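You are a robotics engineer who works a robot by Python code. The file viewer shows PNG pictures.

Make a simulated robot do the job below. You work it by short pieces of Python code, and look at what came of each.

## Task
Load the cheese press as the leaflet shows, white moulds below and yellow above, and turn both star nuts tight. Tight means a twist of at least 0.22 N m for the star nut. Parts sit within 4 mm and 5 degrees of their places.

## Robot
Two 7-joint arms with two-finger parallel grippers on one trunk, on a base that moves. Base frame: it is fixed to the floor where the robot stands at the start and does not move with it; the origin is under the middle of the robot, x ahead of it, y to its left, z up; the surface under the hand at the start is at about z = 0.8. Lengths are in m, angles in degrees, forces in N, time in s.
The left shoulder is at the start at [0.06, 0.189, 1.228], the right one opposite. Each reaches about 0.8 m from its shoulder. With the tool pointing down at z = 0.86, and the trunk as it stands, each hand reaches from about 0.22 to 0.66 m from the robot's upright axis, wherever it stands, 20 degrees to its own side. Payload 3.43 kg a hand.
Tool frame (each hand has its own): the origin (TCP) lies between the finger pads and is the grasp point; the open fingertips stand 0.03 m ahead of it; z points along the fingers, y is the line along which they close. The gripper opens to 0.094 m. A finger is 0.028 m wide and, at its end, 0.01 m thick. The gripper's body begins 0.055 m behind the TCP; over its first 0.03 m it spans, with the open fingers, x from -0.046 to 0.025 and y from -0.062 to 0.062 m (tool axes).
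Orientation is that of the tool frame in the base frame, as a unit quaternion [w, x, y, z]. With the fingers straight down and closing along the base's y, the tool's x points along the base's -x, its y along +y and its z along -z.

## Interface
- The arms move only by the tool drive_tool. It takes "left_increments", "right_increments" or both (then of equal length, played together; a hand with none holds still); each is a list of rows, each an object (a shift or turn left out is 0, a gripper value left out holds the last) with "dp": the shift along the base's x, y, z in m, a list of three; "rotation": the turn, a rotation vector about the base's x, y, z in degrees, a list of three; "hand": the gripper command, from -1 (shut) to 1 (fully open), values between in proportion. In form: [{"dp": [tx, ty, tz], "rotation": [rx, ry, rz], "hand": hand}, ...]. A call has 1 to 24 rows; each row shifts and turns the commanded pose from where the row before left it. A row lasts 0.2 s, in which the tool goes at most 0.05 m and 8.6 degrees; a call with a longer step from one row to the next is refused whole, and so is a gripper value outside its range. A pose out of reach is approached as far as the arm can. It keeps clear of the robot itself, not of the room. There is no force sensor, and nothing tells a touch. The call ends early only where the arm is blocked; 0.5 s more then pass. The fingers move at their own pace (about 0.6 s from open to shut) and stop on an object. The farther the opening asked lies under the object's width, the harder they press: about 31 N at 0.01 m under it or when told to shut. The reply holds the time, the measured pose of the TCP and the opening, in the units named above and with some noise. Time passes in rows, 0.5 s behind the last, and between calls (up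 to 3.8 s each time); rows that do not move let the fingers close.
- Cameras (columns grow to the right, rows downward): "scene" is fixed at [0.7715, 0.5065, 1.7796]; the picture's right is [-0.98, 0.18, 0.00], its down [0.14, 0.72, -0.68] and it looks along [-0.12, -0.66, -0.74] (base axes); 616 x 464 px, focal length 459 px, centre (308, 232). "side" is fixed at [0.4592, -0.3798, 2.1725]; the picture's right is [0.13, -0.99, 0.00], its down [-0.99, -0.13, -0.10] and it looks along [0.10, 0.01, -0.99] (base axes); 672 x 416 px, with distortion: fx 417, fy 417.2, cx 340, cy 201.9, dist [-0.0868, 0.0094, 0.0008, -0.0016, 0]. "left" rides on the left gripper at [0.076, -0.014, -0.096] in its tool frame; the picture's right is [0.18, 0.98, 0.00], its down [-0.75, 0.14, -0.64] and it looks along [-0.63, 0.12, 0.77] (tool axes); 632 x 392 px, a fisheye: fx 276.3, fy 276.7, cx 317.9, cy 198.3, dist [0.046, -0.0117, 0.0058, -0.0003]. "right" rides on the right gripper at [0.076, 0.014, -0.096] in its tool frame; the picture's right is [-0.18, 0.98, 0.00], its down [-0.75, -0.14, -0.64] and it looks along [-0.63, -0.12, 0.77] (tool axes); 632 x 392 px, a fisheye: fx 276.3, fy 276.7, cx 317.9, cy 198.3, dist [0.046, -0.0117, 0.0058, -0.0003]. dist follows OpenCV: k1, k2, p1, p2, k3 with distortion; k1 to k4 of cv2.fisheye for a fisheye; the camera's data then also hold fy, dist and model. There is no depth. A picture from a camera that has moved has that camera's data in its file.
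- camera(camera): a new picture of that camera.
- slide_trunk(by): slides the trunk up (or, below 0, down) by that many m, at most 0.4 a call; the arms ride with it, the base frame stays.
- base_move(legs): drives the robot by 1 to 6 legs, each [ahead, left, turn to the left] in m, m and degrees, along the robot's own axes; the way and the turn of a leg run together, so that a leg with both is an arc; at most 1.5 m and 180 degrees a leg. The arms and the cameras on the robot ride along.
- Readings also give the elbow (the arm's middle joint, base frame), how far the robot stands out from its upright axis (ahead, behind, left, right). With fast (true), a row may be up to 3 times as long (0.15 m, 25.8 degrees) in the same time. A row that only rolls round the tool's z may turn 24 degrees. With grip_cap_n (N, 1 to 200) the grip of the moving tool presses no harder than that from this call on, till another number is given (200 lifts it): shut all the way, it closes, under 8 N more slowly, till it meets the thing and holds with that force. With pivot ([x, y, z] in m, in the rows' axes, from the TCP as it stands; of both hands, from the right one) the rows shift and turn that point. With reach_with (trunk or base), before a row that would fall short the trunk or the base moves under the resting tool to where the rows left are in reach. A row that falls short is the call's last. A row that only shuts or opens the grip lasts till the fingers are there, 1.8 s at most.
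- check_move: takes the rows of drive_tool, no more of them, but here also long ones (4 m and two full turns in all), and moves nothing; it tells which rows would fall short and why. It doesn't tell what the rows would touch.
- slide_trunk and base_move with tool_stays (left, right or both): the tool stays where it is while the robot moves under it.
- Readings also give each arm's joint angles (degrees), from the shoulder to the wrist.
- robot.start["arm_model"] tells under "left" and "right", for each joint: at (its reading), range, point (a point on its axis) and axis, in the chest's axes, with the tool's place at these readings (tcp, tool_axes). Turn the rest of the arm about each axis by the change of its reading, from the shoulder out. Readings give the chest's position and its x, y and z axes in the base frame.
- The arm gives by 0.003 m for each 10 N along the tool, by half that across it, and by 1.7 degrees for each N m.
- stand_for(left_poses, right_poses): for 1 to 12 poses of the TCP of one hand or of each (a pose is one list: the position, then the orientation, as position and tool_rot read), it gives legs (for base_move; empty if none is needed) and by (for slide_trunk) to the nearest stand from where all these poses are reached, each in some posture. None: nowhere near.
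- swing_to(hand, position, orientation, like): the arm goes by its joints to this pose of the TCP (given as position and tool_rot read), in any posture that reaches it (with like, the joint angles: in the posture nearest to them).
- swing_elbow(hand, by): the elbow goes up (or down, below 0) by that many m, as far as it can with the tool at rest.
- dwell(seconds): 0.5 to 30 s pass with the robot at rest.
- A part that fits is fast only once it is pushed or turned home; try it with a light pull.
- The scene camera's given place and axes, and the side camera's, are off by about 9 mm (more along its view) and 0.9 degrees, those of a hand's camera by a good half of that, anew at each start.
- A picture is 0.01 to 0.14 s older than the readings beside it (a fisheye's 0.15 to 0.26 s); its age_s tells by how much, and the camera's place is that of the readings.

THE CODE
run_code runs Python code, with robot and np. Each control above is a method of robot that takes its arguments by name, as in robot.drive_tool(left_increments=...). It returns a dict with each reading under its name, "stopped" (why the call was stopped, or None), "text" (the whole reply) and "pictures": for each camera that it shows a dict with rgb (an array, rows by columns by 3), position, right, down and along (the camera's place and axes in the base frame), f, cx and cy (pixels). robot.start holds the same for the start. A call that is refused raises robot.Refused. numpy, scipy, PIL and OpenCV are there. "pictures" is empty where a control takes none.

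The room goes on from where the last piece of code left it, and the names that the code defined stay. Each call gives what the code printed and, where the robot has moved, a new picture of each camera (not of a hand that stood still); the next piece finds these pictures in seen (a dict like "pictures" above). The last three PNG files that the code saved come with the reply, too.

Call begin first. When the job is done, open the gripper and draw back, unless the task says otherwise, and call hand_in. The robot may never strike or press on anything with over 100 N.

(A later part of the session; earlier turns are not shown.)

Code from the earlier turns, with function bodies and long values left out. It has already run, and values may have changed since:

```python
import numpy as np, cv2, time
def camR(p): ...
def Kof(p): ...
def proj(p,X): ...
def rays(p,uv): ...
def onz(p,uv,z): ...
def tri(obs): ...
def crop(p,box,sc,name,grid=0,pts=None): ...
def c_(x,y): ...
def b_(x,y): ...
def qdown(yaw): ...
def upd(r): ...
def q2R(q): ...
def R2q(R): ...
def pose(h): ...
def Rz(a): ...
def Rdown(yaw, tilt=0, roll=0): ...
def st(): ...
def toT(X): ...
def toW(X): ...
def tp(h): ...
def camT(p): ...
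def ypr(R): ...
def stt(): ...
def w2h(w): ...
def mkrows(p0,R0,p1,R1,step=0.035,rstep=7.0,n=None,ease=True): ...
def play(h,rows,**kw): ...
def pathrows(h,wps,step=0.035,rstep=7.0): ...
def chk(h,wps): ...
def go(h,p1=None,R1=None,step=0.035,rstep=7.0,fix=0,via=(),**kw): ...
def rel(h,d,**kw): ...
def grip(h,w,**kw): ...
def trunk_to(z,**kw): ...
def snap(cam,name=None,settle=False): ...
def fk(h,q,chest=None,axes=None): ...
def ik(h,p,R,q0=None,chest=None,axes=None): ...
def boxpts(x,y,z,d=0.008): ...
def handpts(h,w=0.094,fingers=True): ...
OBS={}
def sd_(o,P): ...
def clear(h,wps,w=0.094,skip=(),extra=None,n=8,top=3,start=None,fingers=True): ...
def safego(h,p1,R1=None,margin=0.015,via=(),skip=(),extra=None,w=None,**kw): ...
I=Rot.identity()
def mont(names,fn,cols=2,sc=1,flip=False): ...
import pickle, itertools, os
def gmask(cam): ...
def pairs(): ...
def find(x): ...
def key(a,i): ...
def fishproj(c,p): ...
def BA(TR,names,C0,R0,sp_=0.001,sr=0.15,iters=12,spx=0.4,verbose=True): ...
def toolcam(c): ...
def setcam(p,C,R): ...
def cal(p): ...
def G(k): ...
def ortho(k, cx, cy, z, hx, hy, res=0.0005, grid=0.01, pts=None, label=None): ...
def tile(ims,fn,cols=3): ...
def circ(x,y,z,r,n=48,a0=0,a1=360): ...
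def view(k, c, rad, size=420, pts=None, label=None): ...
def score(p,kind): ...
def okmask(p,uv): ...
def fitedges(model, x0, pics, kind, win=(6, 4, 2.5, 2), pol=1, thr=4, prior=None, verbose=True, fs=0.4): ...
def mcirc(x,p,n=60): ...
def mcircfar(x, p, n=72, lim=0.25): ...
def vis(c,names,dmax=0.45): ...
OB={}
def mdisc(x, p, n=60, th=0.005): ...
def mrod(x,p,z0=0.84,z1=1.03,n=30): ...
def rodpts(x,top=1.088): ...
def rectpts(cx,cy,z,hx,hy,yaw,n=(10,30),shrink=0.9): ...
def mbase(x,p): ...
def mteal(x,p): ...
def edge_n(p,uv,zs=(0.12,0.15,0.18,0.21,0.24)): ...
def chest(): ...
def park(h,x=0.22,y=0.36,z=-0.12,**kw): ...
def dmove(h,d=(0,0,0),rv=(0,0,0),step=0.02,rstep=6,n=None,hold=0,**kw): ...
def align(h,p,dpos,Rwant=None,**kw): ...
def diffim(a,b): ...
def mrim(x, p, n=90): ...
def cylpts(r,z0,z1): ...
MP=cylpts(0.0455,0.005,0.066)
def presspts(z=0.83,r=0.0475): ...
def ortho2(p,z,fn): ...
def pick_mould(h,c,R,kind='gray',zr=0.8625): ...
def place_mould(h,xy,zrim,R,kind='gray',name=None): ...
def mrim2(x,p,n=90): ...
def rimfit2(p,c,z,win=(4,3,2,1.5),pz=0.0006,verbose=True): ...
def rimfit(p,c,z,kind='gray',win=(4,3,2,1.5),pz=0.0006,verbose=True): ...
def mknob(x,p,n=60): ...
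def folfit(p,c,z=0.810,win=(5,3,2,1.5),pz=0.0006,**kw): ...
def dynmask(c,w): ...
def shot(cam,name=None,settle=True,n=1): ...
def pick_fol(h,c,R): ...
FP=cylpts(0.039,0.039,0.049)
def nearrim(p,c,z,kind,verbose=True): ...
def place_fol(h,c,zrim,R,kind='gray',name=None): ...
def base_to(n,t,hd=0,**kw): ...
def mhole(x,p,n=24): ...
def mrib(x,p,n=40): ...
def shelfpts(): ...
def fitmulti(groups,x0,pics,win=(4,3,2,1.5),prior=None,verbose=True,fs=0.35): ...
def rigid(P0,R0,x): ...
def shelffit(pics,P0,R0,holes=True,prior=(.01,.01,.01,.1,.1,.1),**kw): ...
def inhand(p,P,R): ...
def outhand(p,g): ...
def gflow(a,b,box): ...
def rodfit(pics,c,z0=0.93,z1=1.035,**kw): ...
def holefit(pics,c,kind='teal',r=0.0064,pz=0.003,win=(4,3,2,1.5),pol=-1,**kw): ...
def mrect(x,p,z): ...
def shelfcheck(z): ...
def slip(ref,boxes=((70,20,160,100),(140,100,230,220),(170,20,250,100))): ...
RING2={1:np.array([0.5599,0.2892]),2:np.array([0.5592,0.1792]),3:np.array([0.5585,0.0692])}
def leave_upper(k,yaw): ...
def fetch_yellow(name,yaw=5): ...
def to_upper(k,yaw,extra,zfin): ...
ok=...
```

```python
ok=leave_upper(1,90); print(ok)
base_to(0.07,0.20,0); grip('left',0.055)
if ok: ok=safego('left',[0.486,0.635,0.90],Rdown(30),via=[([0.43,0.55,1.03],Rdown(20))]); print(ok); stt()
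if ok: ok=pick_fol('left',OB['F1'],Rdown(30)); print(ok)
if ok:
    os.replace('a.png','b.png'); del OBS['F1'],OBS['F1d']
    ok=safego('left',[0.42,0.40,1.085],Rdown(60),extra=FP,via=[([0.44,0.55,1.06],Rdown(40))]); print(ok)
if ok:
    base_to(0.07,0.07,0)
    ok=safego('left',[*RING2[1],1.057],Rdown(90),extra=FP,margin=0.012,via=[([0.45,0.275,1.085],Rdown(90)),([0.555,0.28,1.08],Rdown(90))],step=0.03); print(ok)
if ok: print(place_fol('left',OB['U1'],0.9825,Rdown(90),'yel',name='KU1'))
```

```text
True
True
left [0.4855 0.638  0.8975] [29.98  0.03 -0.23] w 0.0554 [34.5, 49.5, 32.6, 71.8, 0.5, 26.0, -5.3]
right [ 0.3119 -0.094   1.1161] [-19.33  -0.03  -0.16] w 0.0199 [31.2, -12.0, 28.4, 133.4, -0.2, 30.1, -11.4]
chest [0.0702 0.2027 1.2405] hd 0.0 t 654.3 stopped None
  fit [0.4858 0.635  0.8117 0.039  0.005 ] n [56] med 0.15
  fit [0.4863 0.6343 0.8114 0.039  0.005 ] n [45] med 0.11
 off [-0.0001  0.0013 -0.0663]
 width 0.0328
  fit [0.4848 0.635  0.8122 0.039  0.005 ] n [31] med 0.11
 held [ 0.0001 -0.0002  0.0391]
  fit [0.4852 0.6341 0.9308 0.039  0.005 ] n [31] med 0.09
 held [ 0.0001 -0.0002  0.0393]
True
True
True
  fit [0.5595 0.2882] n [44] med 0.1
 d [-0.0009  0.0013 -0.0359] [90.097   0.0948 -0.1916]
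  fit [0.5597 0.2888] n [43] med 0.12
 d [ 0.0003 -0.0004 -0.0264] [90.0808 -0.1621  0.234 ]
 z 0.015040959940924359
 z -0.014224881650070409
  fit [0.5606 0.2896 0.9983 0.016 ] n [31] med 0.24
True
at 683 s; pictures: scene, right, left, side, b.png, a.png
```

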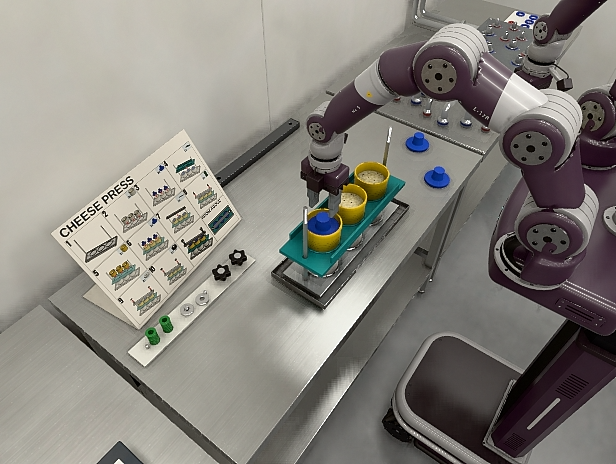

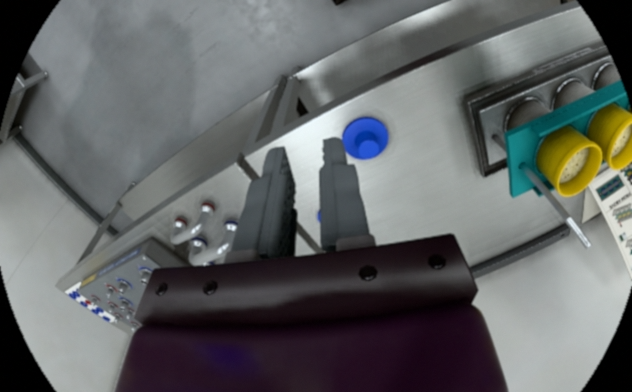

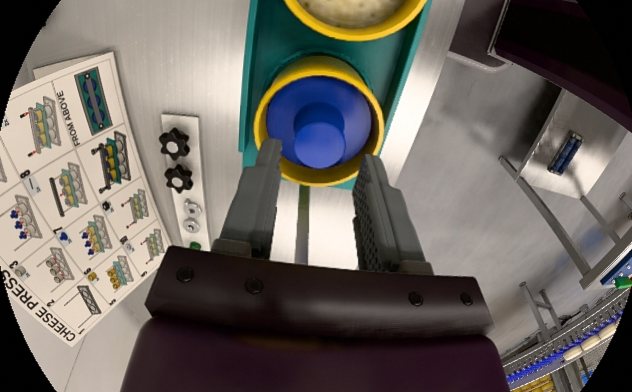

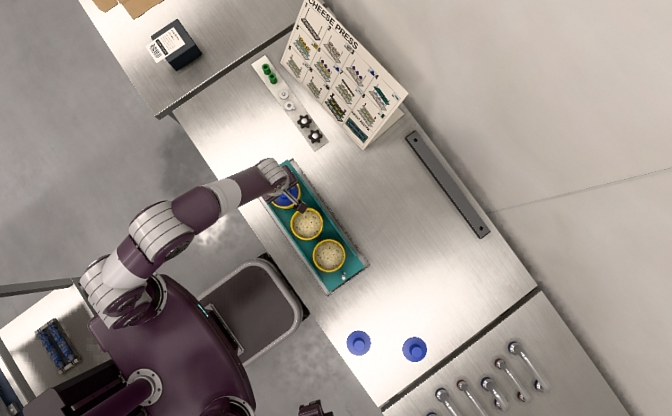

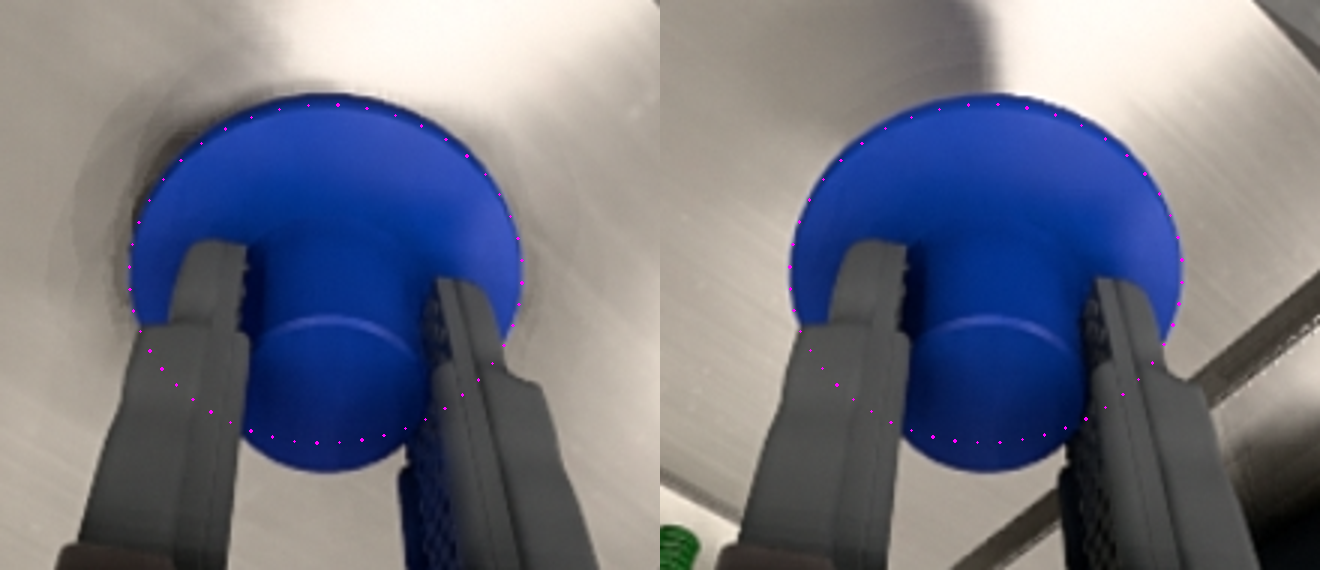

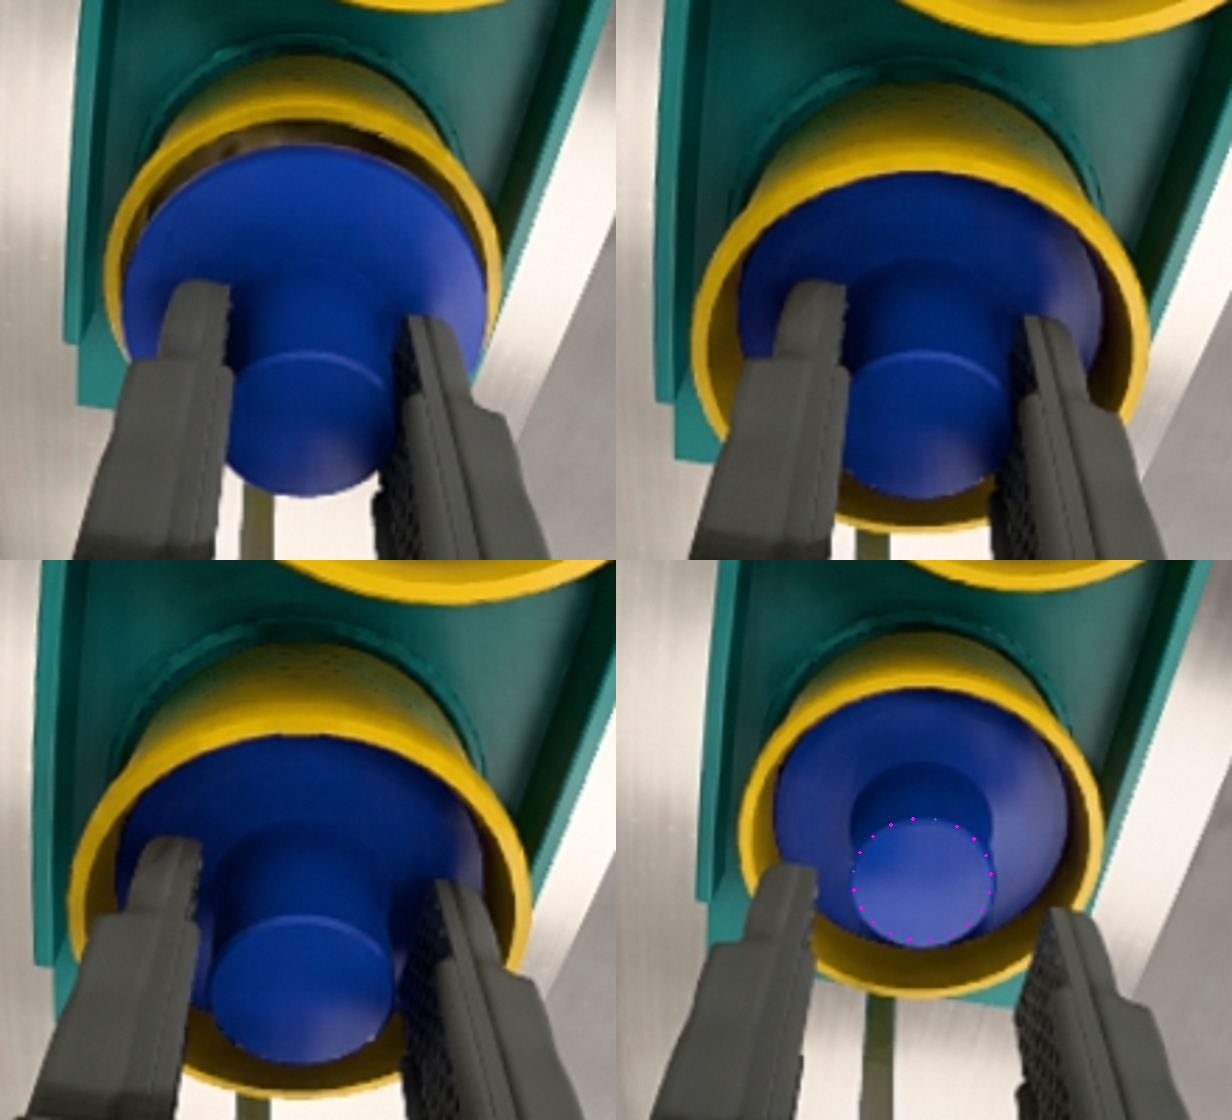

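```python
ok=safego('left',[0.42,0.28,1.10],Rdown(40),margin=0.010,via=[([0.557,0.278,1.09],Rdown(90)),([0.44,0.278,1.1],Rdown(90))],step=0.03); print(ok)
print(park('left',x=0.24,y=0.30,z=-0.12))
base_to(0.09,0.10,0); grip('right',0.055)
if ok: ok=safego('right',[0.6007,-0.3384,0.90],Rdown(-25),via=[([0.55,-0.32,1.02],Rdown(-25))]); print(ok); stt()
if ok: ok=pick_fol('right',OB['F5'],Rdown(-25)); print(ok)
if ok:
    os.replace('a.png','b.png'); del OBS['F5'],OBS['F5d']
    ok=safego('right',[0.42,-0.09,1.085],Rdown(-30),extra=FP,via=[([0.52,-0.25,1.05],Rdown(-30))]); print(ok)
if ok:
    base_to(0.07,0.30,0)
    ok=safego('right',[*RING2[2],1.057],Rdown(-70),extra=FP,margin=0.008,via=[([0.45,0.17,1.085],Rdown(-70)),([0.555,0.178,1.08],Rdown(-70))],step=0.03); print(ok)
if ok: print(place_fol('right',OB['U2'],0.9825,Rdown(-70),'yel',name='KU2'))
```

```text
True
True
True
left [0.3309 0.3999 1.1202] [20.76 -0.03  0.11] w 0.0437 [31.2, -14.1, 31.0, 131.3, 0.1, 31.8, -10.9]
right [ 0.6006 -0.3382  0.8992] [-24.93  -0.09  -0.07] w 0.0546 [29.6, 67.3, 16.4, 55.0, 0.0, 41.3, -4.3]
chest [0.0924 0.1    1.2413] hd 0.2 t 696.9 stopped None
  fit [ 0.6006 -0.3377  0.8111  0.039   0.005 ] n [55] med 0.13
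  fit [ 0.5992 -0.3383  0.8109  0.039   0.005 ] n [49] med 0.17
 off [-0.0006 -0.0006 -0.0664]
 width 0.0331
  fit [ 0.6005 -0.3364  0.8123  0.039   0.005 ] n [31] med 0.1
 held [-0.0005  0.0002  0.0375]
  fit [ 0.6007 -0.3373  0.931   0.039   0.005 ] n [31] med 0.13
 held [-0.0005 -0.0001  0.0384]
True
True
True
  fit [0.5591 0.179 ] n [43] med 0.22
 d [-0.0016 -0.001  -0.0362] [-69.7343   0.2092  -0.0218]
  fit [0.5585 0.1783] n [42] med 0.14
 d [ 0.0001  0.0008 -0.0272] [-70.2681   0.1808  -0.0498]
 z 0.014091968787259379
 z -0.014345243659829476
  fit [0.5568 0.1781 0.9992 0.016 ] n [29] med 0.15
True
at 726 s; pictures: scene, right, left, side, b.png, a.png
```

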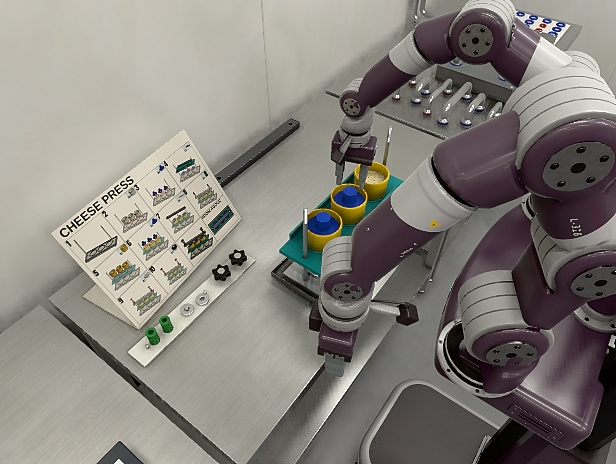

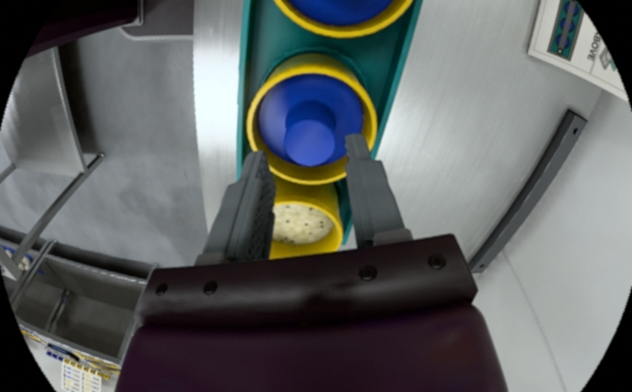

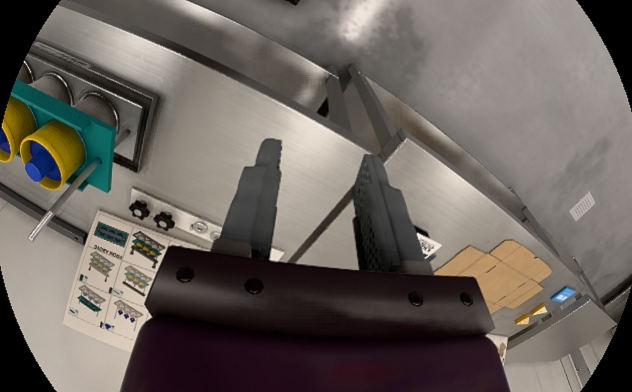

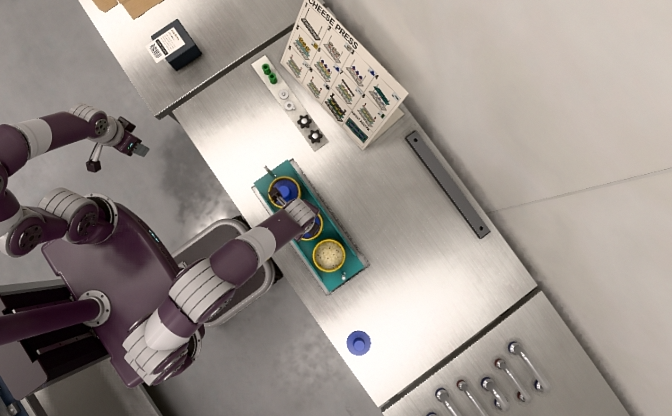

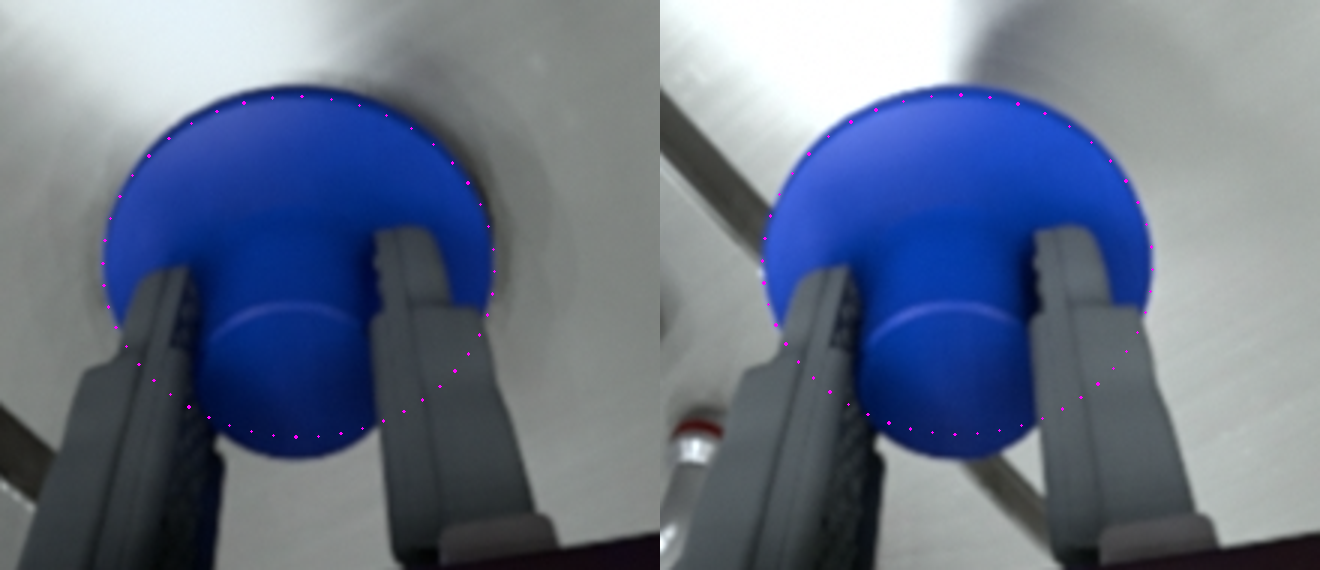

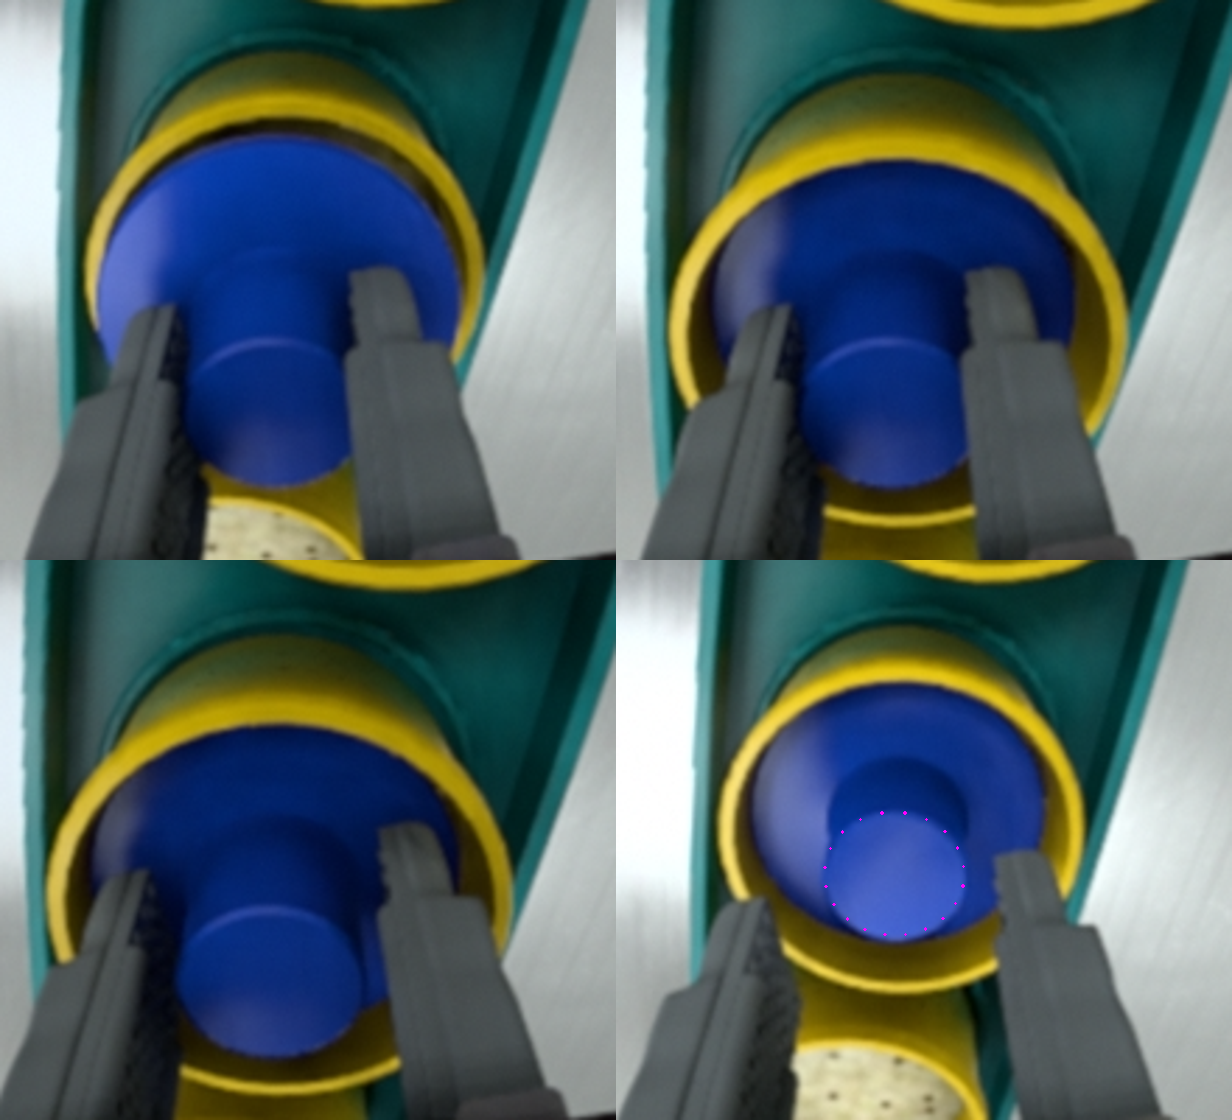

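```python
ok=safego('right',[0.42,0.05,1.09],Rdown(-40),margin=0.008,via=[([0.557,0.178,1.085],Rdown(-70)),([0.44,0.16,1.09],Rdown(-70))],step=0.03); print(ok)
grip('right',0.055)
if ok: ok=safego('right',[0.4681,-0.2157,0.90],Rdown(-40),via=[([0.42,-0.15,1.04],Rdown(-40))]); print(ok); stt()
if ok: ok=pick_fol('right',OB['F6'],Rdown(-40)); print(ok)
if ok:
    os.replace('a.png','b.png'); del OBS['F6'],OBS['F6d']
    ok=safego('right',[*RING2[3],1.057],Rdown(-90),extra=FP,margin=0.010,via=[([0.42,-0.12,1.07],Rdown(-60)),([0.43,0.08,1.085],Rdown(-90)),([0.555,0.08,1.08],Rdown(-90))],step=0.03); print(ok)
if ok: print(place_fol('right',OB['U3'],0.9825,Rdown(-90),'yel',name='KU3'))
```

```text
True
True
left [0.3113 0.5995 1.1197] [20.65 -0.    0.  ] w 0.0437 [31.1, -14.6, 32.1, 130.7, 0.1, 31.8, -10.8]
right [ 0.4698 -0.2178  0.8984] [-39.76  -0.08  -0.08] w 0.0549 [44.4, 58.2, 23.8, 65.0, -0.2, 33.0, -4.4]
chest [0.0707 0.3008 1.2416] hd 0.1 t 734.0 stopped None
  fit [ 0.4678 -0.2153  0.8106  0.039   0.005 ] n [56] med 0.13
  fit [ 0.4679 -0.2154  0.8109  0.039   0.005 ] n [50] med 0.19
 off [ 0.0009 -0.0009 -0.0672]
 width 0.0327
  fit [ 0.4675 -0.2143  0.8109  0.039   0.005 ] n [30] med 0.11
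 held [-0.001   0.0001  0.0379]
  fit [ 0.4686 -0.2146  0.9317  0.039   0.005 ] n [31] med 0.12
 held [-0.0011 -0.0002  0.0387]
True
True
  fit [0.5583 0.0683] n [43] med 0.11
 d [-0.0007  0.0001 -0.0369] [-89.8688  -0.1834   0.0726]
  fit [0.5584 0.0682] n [43] med 0.15
 d [-0.0002 -0.0004 -0.0255] [-89.7654  -0.2465   0.0428]
 z 0.015515496577299892
 z -0.015974617330433594
  fit [0.5583 0.0661 0.9939 0.016 ] n [30] med 0.2
True
at 756 s; pictures: scene, right, side, b.png, a.png
```

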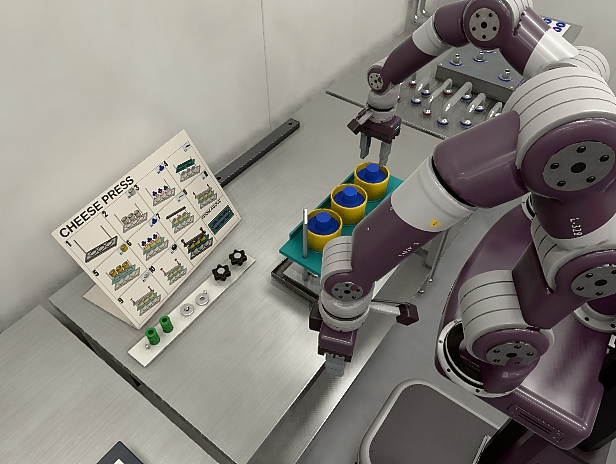

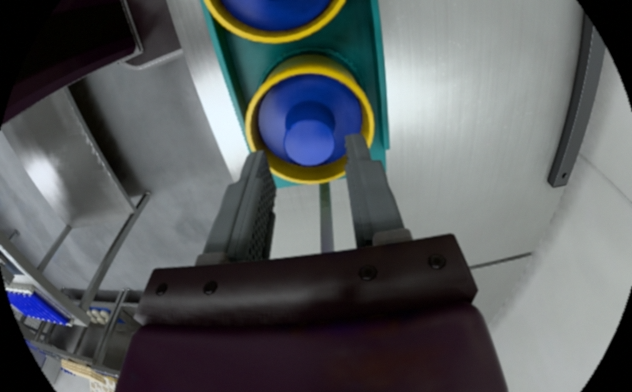

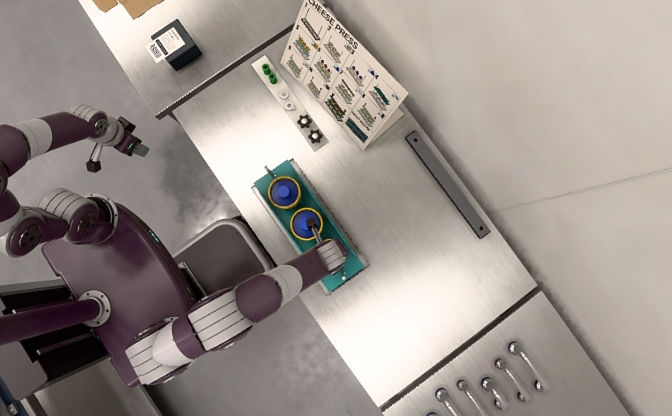

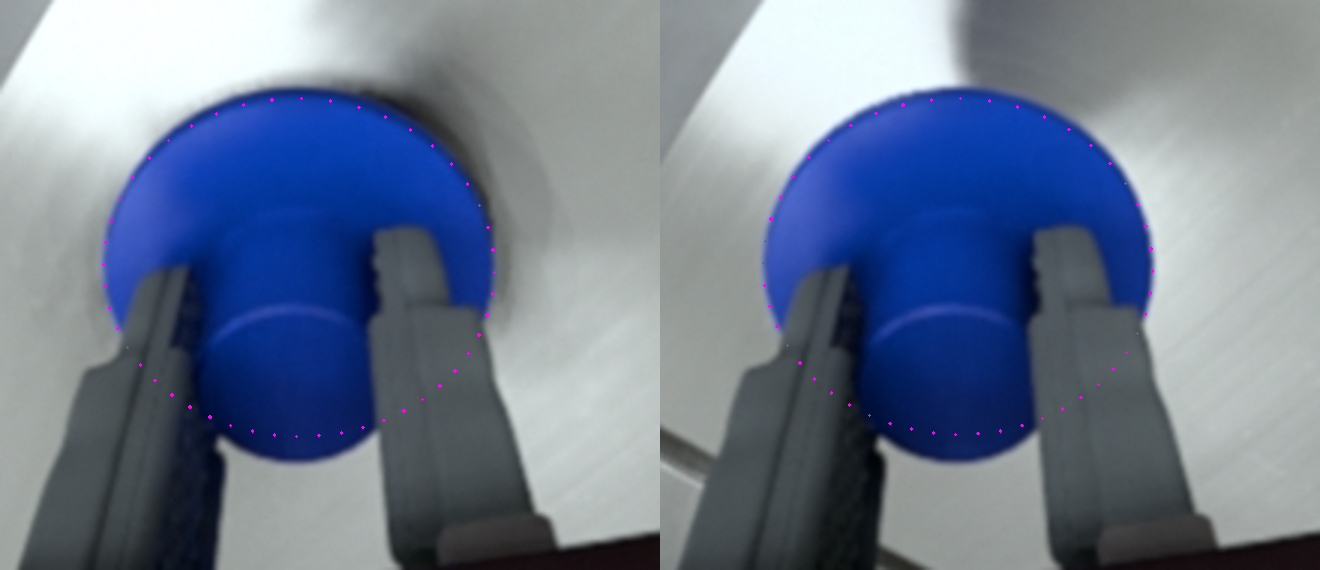

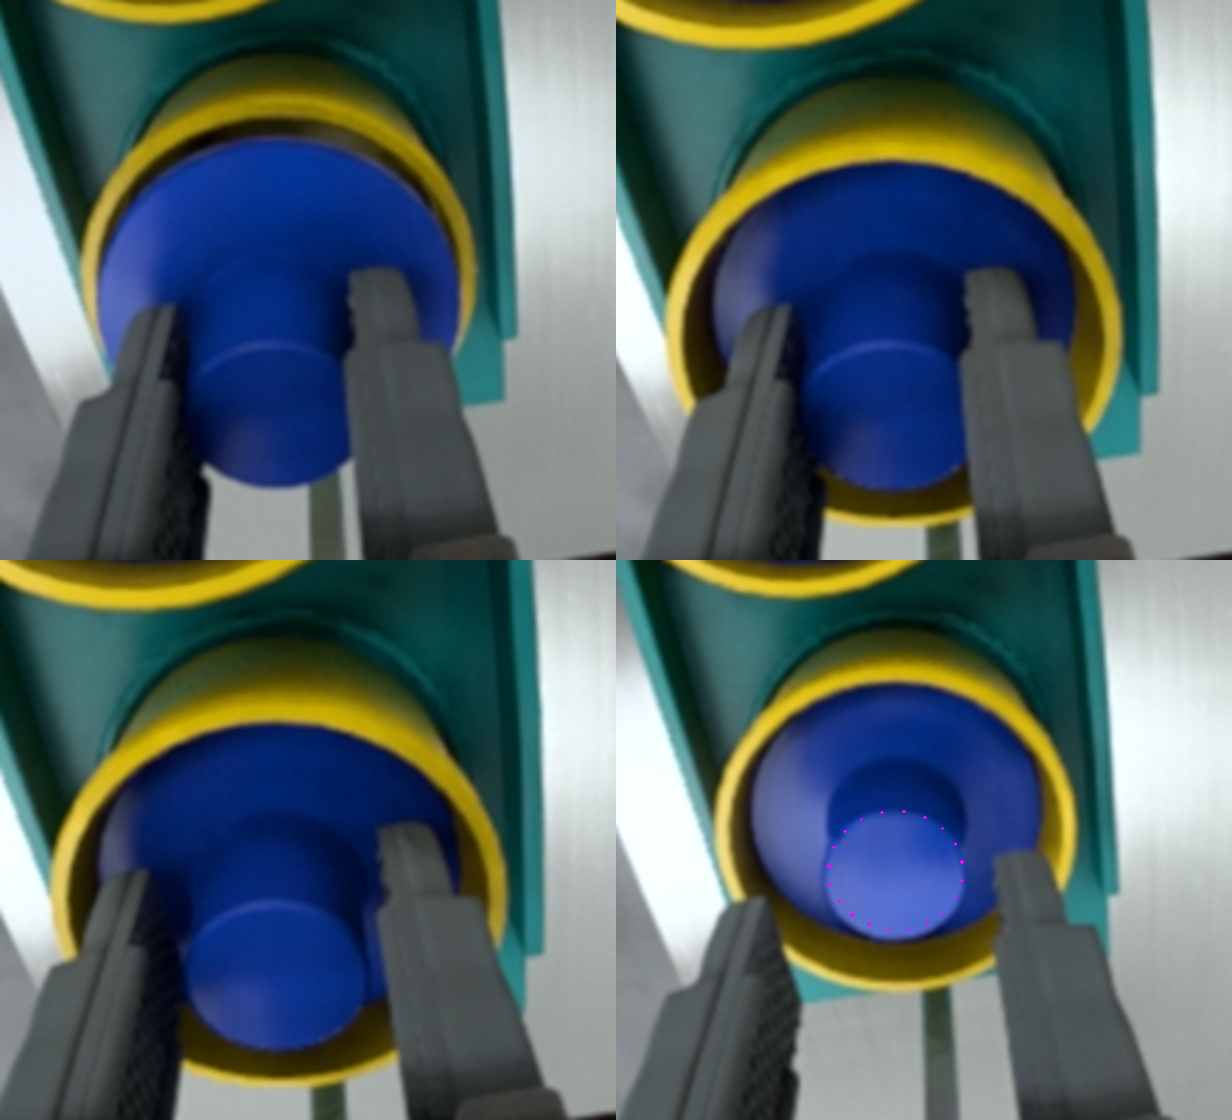

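```python
OBS['wall']=('box',np.array([1.59,0.2,1]),np.array([0.5,3,2]),I)
ok=safego('right',[0.42,0.07,1.10],Rdown(-50),margin=0.010,via=[([0.557,0.082,1.09],Rdown(-90)),([0.44,0.082,1.1],Rdown(-90))],step=0.03); print(ok)
print(park('right',x=0.24,y=0.30,z=-0.12)); print(park('left',x=0.24,y=0.27,z=-0.11))
trunk_to(1.34); grip('right',0.094)
base_to(0.06,0.11,90); base_to(0.17,0.11,90); stt()
print(safego('right',[0.66,0.17,1.18],Rdown(0,0),via=[([0.56,0.30,1.21],Rdown(50))]))
base_to(0.202,0.11,90); stt()
c,hd=chest()
for al in(30,35,40):
  for cz in(1.17,1.2):
    q,e=ik('right',np.array([1.037,0.026,0.841]),Rdown(0,al),q0=[78,85,5,30,10,25,-80],chest=[c[0],c[1],cz]); print(al,cz,np.round(q),round(e,2),fk('right',q,chest=[c[0],c[1],cz])[2][[1,2,3]].round(3).tolist())
```

```text
True
True
True
left [-0.1034  0.3487  1.2379] [109.93   0.1   -0.06] w 0.0437 [24.4, -18.2, 26.5, 135.4, 0.0, 36.3, -4.5]
right [0.4667 0.3484 1.2197] [70.07  0.11 -0.02] w 0.0936 [31.8, -13.3, 28.3, 133.1, 0.1, 31.8, -11.9]
chest [0.1655 0.1099 1.3378] hd 90.0 t 775.1 stopped None
True
left [-0.0665  0.3482  1.2388] [109.77   0.16   0.04] w 0.0437 [24.4, -18.1, 27.3, 135.3, 0.0, 35.5, -4.5]
right [0.6946 0.1687 1.1783] [-0.03  0.21  0.09] w 0.0936 [90.0, 7.4, 29.5, 114.6, 0.1, 28.3, -0.3]
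chest [0.203  0.1099 1.3407] hd 89.9 t 781.3 stopped None
30 1.17 [105.  89.   2.  32.  15.  29. -26.] 0.0 [[0.39, 0.169, 1.171], [0.544, 0.128, 1.174], [0.697, 0.088, 1.137]]
30 1.2 [105. 100.  -4.  25.  14.  31. -25.] 0.0 [[0.39, 0.169, 1.201], [0.542, 0.129, 1.174], [0.691, 0.09, 1.124]]
35 1.17 [105.  84.   6.  39.  28.  19. -39.] 0.0 [[0.39, 0.169, 1.171], [0.543, 0.127, 1.188], [0.696, 0.086, 1.153]]
35 1.2 [105.  91.   3.  33.  26.  20. -37.] 0.0 [[0.39, 0.169, 1.201], [0.544, 0.127, 1.197], [0.694, 0.087, 1.149]]
40 1.17 [105.  77.  20.  34.  45.  14. -57.] 0.0 [[0.39, 0.169, 1.171], [0.54, 0.127, 1.205], [0.687, 0.086, 1.15]]
40 1.2 [105.  85.  16.  29.  44.  14. -56.] 0.0 [[0.39, 0.169, 1.201], [0.543, 0.126, 1.214], [0.686, 0.087, 1.149]]
at 781 s; pictures: scene, right, left, side
```

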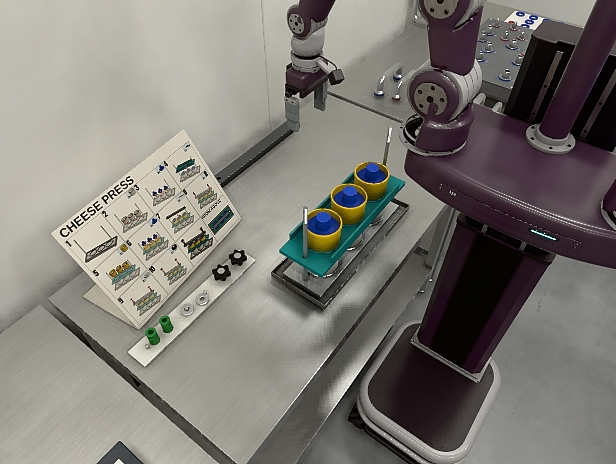

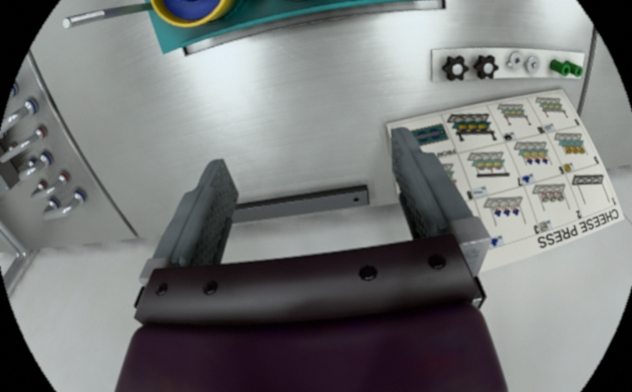

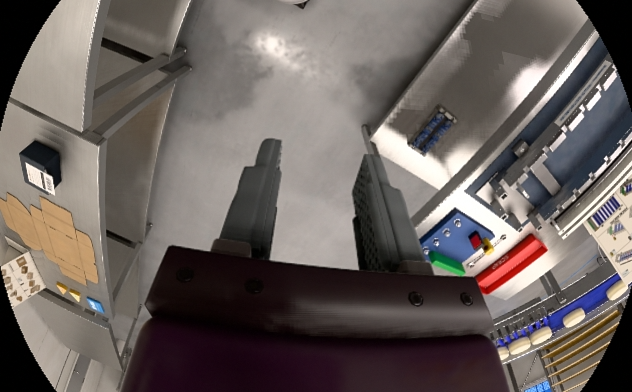

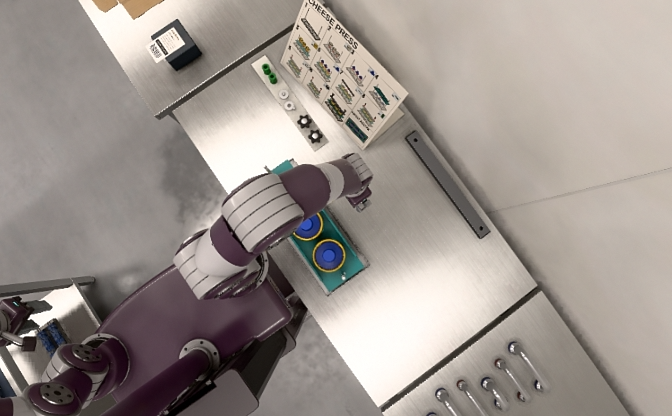

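```python
print(safego('right',[0.86,0.09,1.06],Rdown(0,12)))
trunk_to(1.19,tool_stays='right'); stt()
ok=safego('right',[1.02,0.026,0.90],Rdown(0,32),via=[([0.95,0.05,0.97],Rdown(0,22))],margin=0.02); print(ok); stt()
p=shot('right','bar0',n=2)
def barpts(): return np.r_[rectpts(0,0,0,0.02,0.207,0,(6,60),1)[0],circ(0,0.18,0,0.0064,12),circ(0,-0.18,0,0.0064,12)]
BP=barpts(); PB=np.array([1.011,0.026,0.821]); RB=Rz(-0.26)
crop(p,(0,0,632,280),2.2,'a.png',pts=proj(p,RB.apply(BP)+PB))
CP=np.array([0.011,0,0.02])
def hookpose(n,z,al): R=Rdown(0,al); return np.array([n,0.026,z])-R.apply(CP),R
path=[hookpose(1.038,0.86,32),hookpose(1.038,0.820,32),hookpose(0.99,0.820,25),hookpose(0.915,0.820,12)]
print(path[1][0]); print(clear('right',path[:2],n=10,top=5)); print(chk('right',path)['text'])
```

```text
True
left [-0.0664  0.3489  1.0877] [109.77   0.12   0.2 ] w 0.0437 [24.5, -19.0, 28.9, 134.3, 0.0, 35.7, -4.6]
right [0.8592 0.0916 1.0593] [ 0.19 12.19  0.15] w 0.0936 [100.4, 25.6, 21.5, 85.1, 3.8, 35.8, -13.5]
chest [0.2023 0.1108 1.191 ] hd 89.9 t 786.7 stopped None
True
left [-0.0665  0.3481  1.0877] [109.77   0.16   0.04] w 0.0437 [24.6, -18.8, 28.8, 134.5, 0.0, 35.5, -4.7]
right [1.0212 0.0243 0.8998] [-0.   31.6  -0.19] w 0.0936 [105.4, 70.4, 15.8, 43.5, 22.5, 21.0, -34.4]
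chest [0.2032 0.1083 1.1913] hd 89.9 t 789.2 stopped None
[1.0367 0.026  0.8428]
[('bar', 0.0024), ('table', 0.0089), ('wall', 0.0255), ('leaflet', 0.2039), ('ribB', 0.2338)]
every row is in reach
at 790 s; pictures: scene, right, left, side, a.png
```

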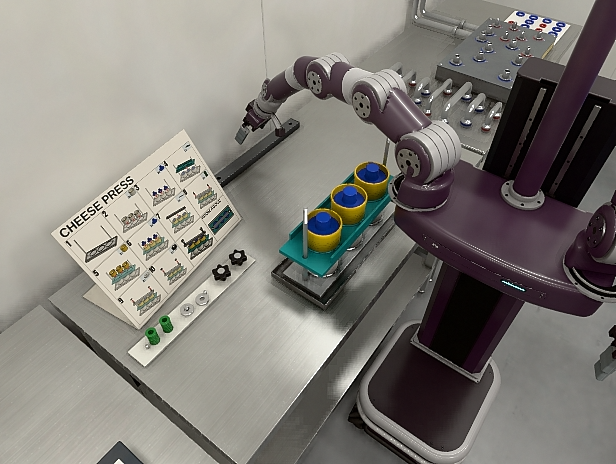

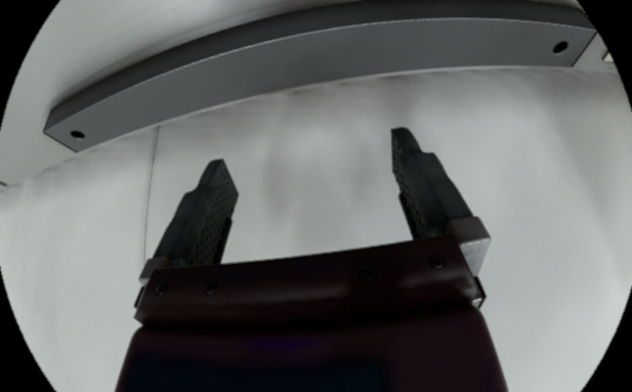

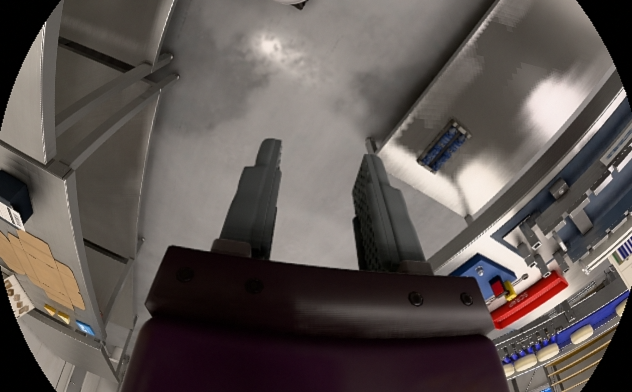

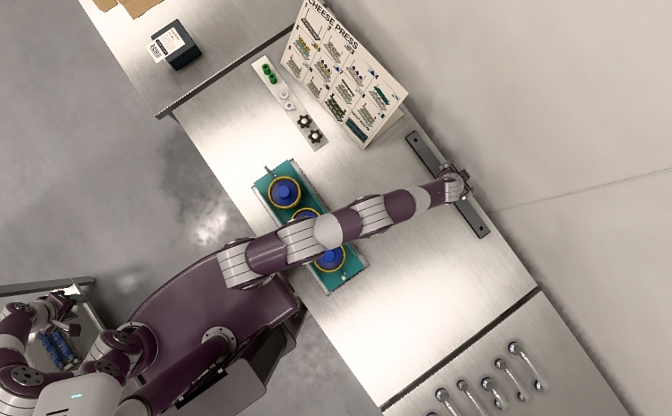

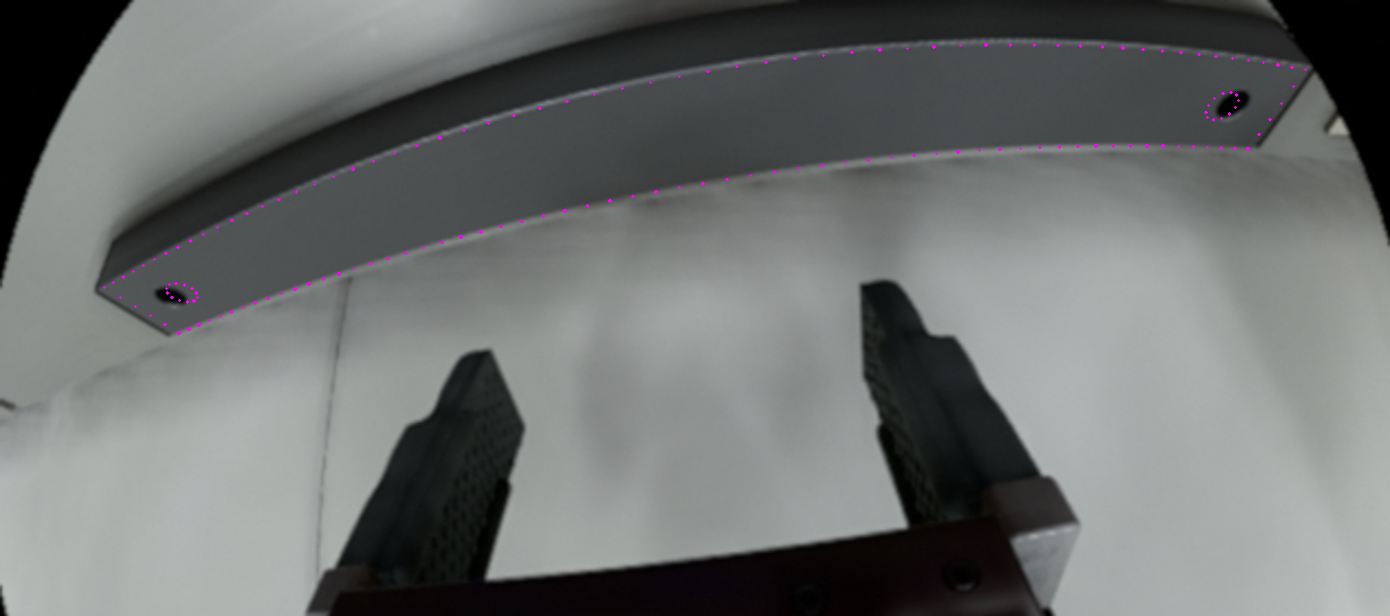

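```python
def barfit(pics,P0,R0,prior=(.01,.01,.005,1e-4,1e-4,.1),edges=True,**kw):
    ha=np.concatenate([circ(0,s*0.18,0,0.0062,24) for s in(1,-1)]); hb=np.concatenate([circ(0,s*0.18,0,0.0067,24) for s in(1,-1)])
    def mh(x,p):
        P,R=rigid(P0,R0,x); return R.apply(ha)+P,R.apply(hb)+P
    A,N=rectpts(0,0,0,0.02,0.207,0,(6,50),0.9)
    def me(x,p):
        P,R=rigid(P0,R0,x); W=R.apply(A)+P; Nn=R.apply(N); far=(Nn*(p['position']-W)).sum(1)<0; return W,W+Nn*0.0005,far
    gs=[(mh,'gray',-1,2)]+([(me,'gray',-1,2)] if edges else [])
    x=fitmulti(gs,np.zeros(6),pics,prior=prior,**kw); return rigid(P0,R0,x)
PB,RB=barfit([p,'w2a','w3a','f3a'],PB+[-0.002,0,0.002],RB); print(PB,RB.as_rotvec(degrees=True))
def hookpose(n,z,al): R=Rdown(0,al); return np.array([n,PB[1],z])-R.apply(CP),R
nb=PB[0]+0.02
ok=go('right',*hookpose(nb+0.009,0.86,32),step=0.015,fix=1)
ok=ok and go('right',*hookpose(nb+0.009,0.821,32),step=0.008); stt()
p1=shot('right')
ok=ok and go('right',*hookpose(nb-0.035,0.821,26),step=0.008,rstep=2); stt()
p2=shot('right')
mont([p1,p2],'a.png')
```

```text
fit [-0.0022  0.0001  0.0015 -0.      0.      0.0004] n [46, 48, 26, 24, 59, 43, 46, 19] med 0.53
[1.0068 0.0261 0.8245] [-0.0001  0.0003 -0.2381]
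left [-0.0663  0.3481  1.0876] [109.77   0.12   0.2 ] w 0.0437 [24.6, -18.8, 28.8, 134.5, 0.0, 35.5, -4.7]
right [1.0347 0.0274 0.8417] [ 0.08 32.13 -0.24] w 0.0936 [104.8, 86.9, 8.4, 31.5, 19.9, 23.1, -31.1]
chest [0.2034 0.1084 1.1913] hd 89.9 t 793.7 stopped None
left [-0.0661  0.3481  1.0877] [109.77   0.12   0.2 ] w 0.0437 [24.6, -18.8, 28.8, 134.5, 0.0, 35.5, -4.7]
right [0.9921 0.0259 0.8457] [-0.05 26.14 -0.09] w 0.0936 [105.6, 75.1, 16.0, 43.3, 18.6, 21.2, -31.4]
chest [0.2035 0.1084 1.1913] hd 89.9 t 796.1 stopped None
at 797 s; pictures: scene, right, side, a.png
```

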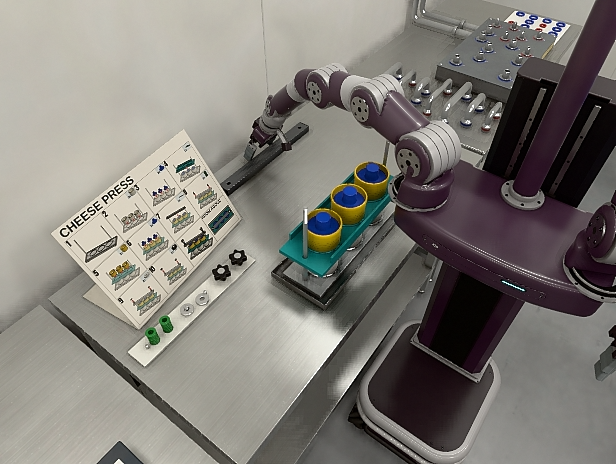

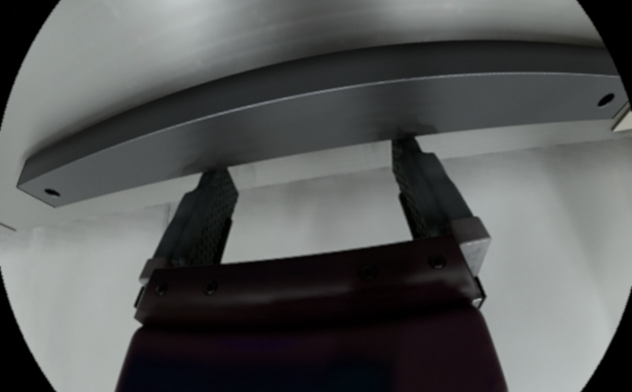

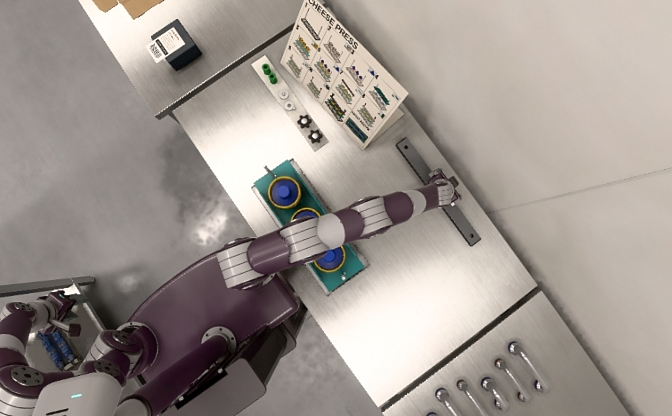

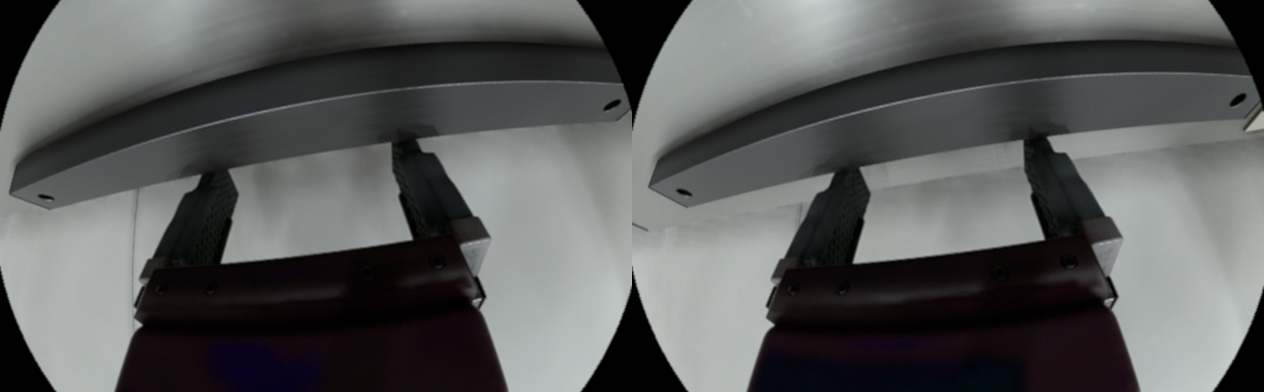

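```python
ok=go('right',*hookpose(0.905,0.820,10),step=0.01,rstep=2); stt()
dmove('right',[0.008,0,0.0],n=2); dmove('right',[0,0,0.06],step=0.015)
p=shot('right','bar1',n=2)
PB,RB=barfit([p],np.array([0.885,0.026,0.8248]),Rz(0),win=(10,7,4,3,2),prior=(.02,.02,.002,1e-4,1e-4,.1)); print(PB,RB.as_rotvec(degrees=True))
crop(p,(0,0,632,280),2.2,'a.png',pts=proj(p,RB.apply(BP)+PB))
```

```text
left [-0.0661  0.3481  1.0877] [109.77   0.12   0.2 ] w 0.0437 [24.5, -18.9, 28.8, 134.5, 0.0, 35.5, -4.6]
right [0.9123 0.0249 0.8417] [0.12 9.99 0.33] w 0.0936 [106.6, 66.8, 18.8, 55.1, 6.4, 29.9, -22.2]
chest [0.2035 0.1084 1.1913] hd 89.9 t 799.0 stopped None
  fit [-0.0044 -0.0015 -0.0006  0.      0.      0.002 ] n [48, 61] med 0.11
[0.8806 0.0245 0.8242] [0.0004 0.     0.117 ]
at 802 s; pictures: scene, right, side, a.png
```

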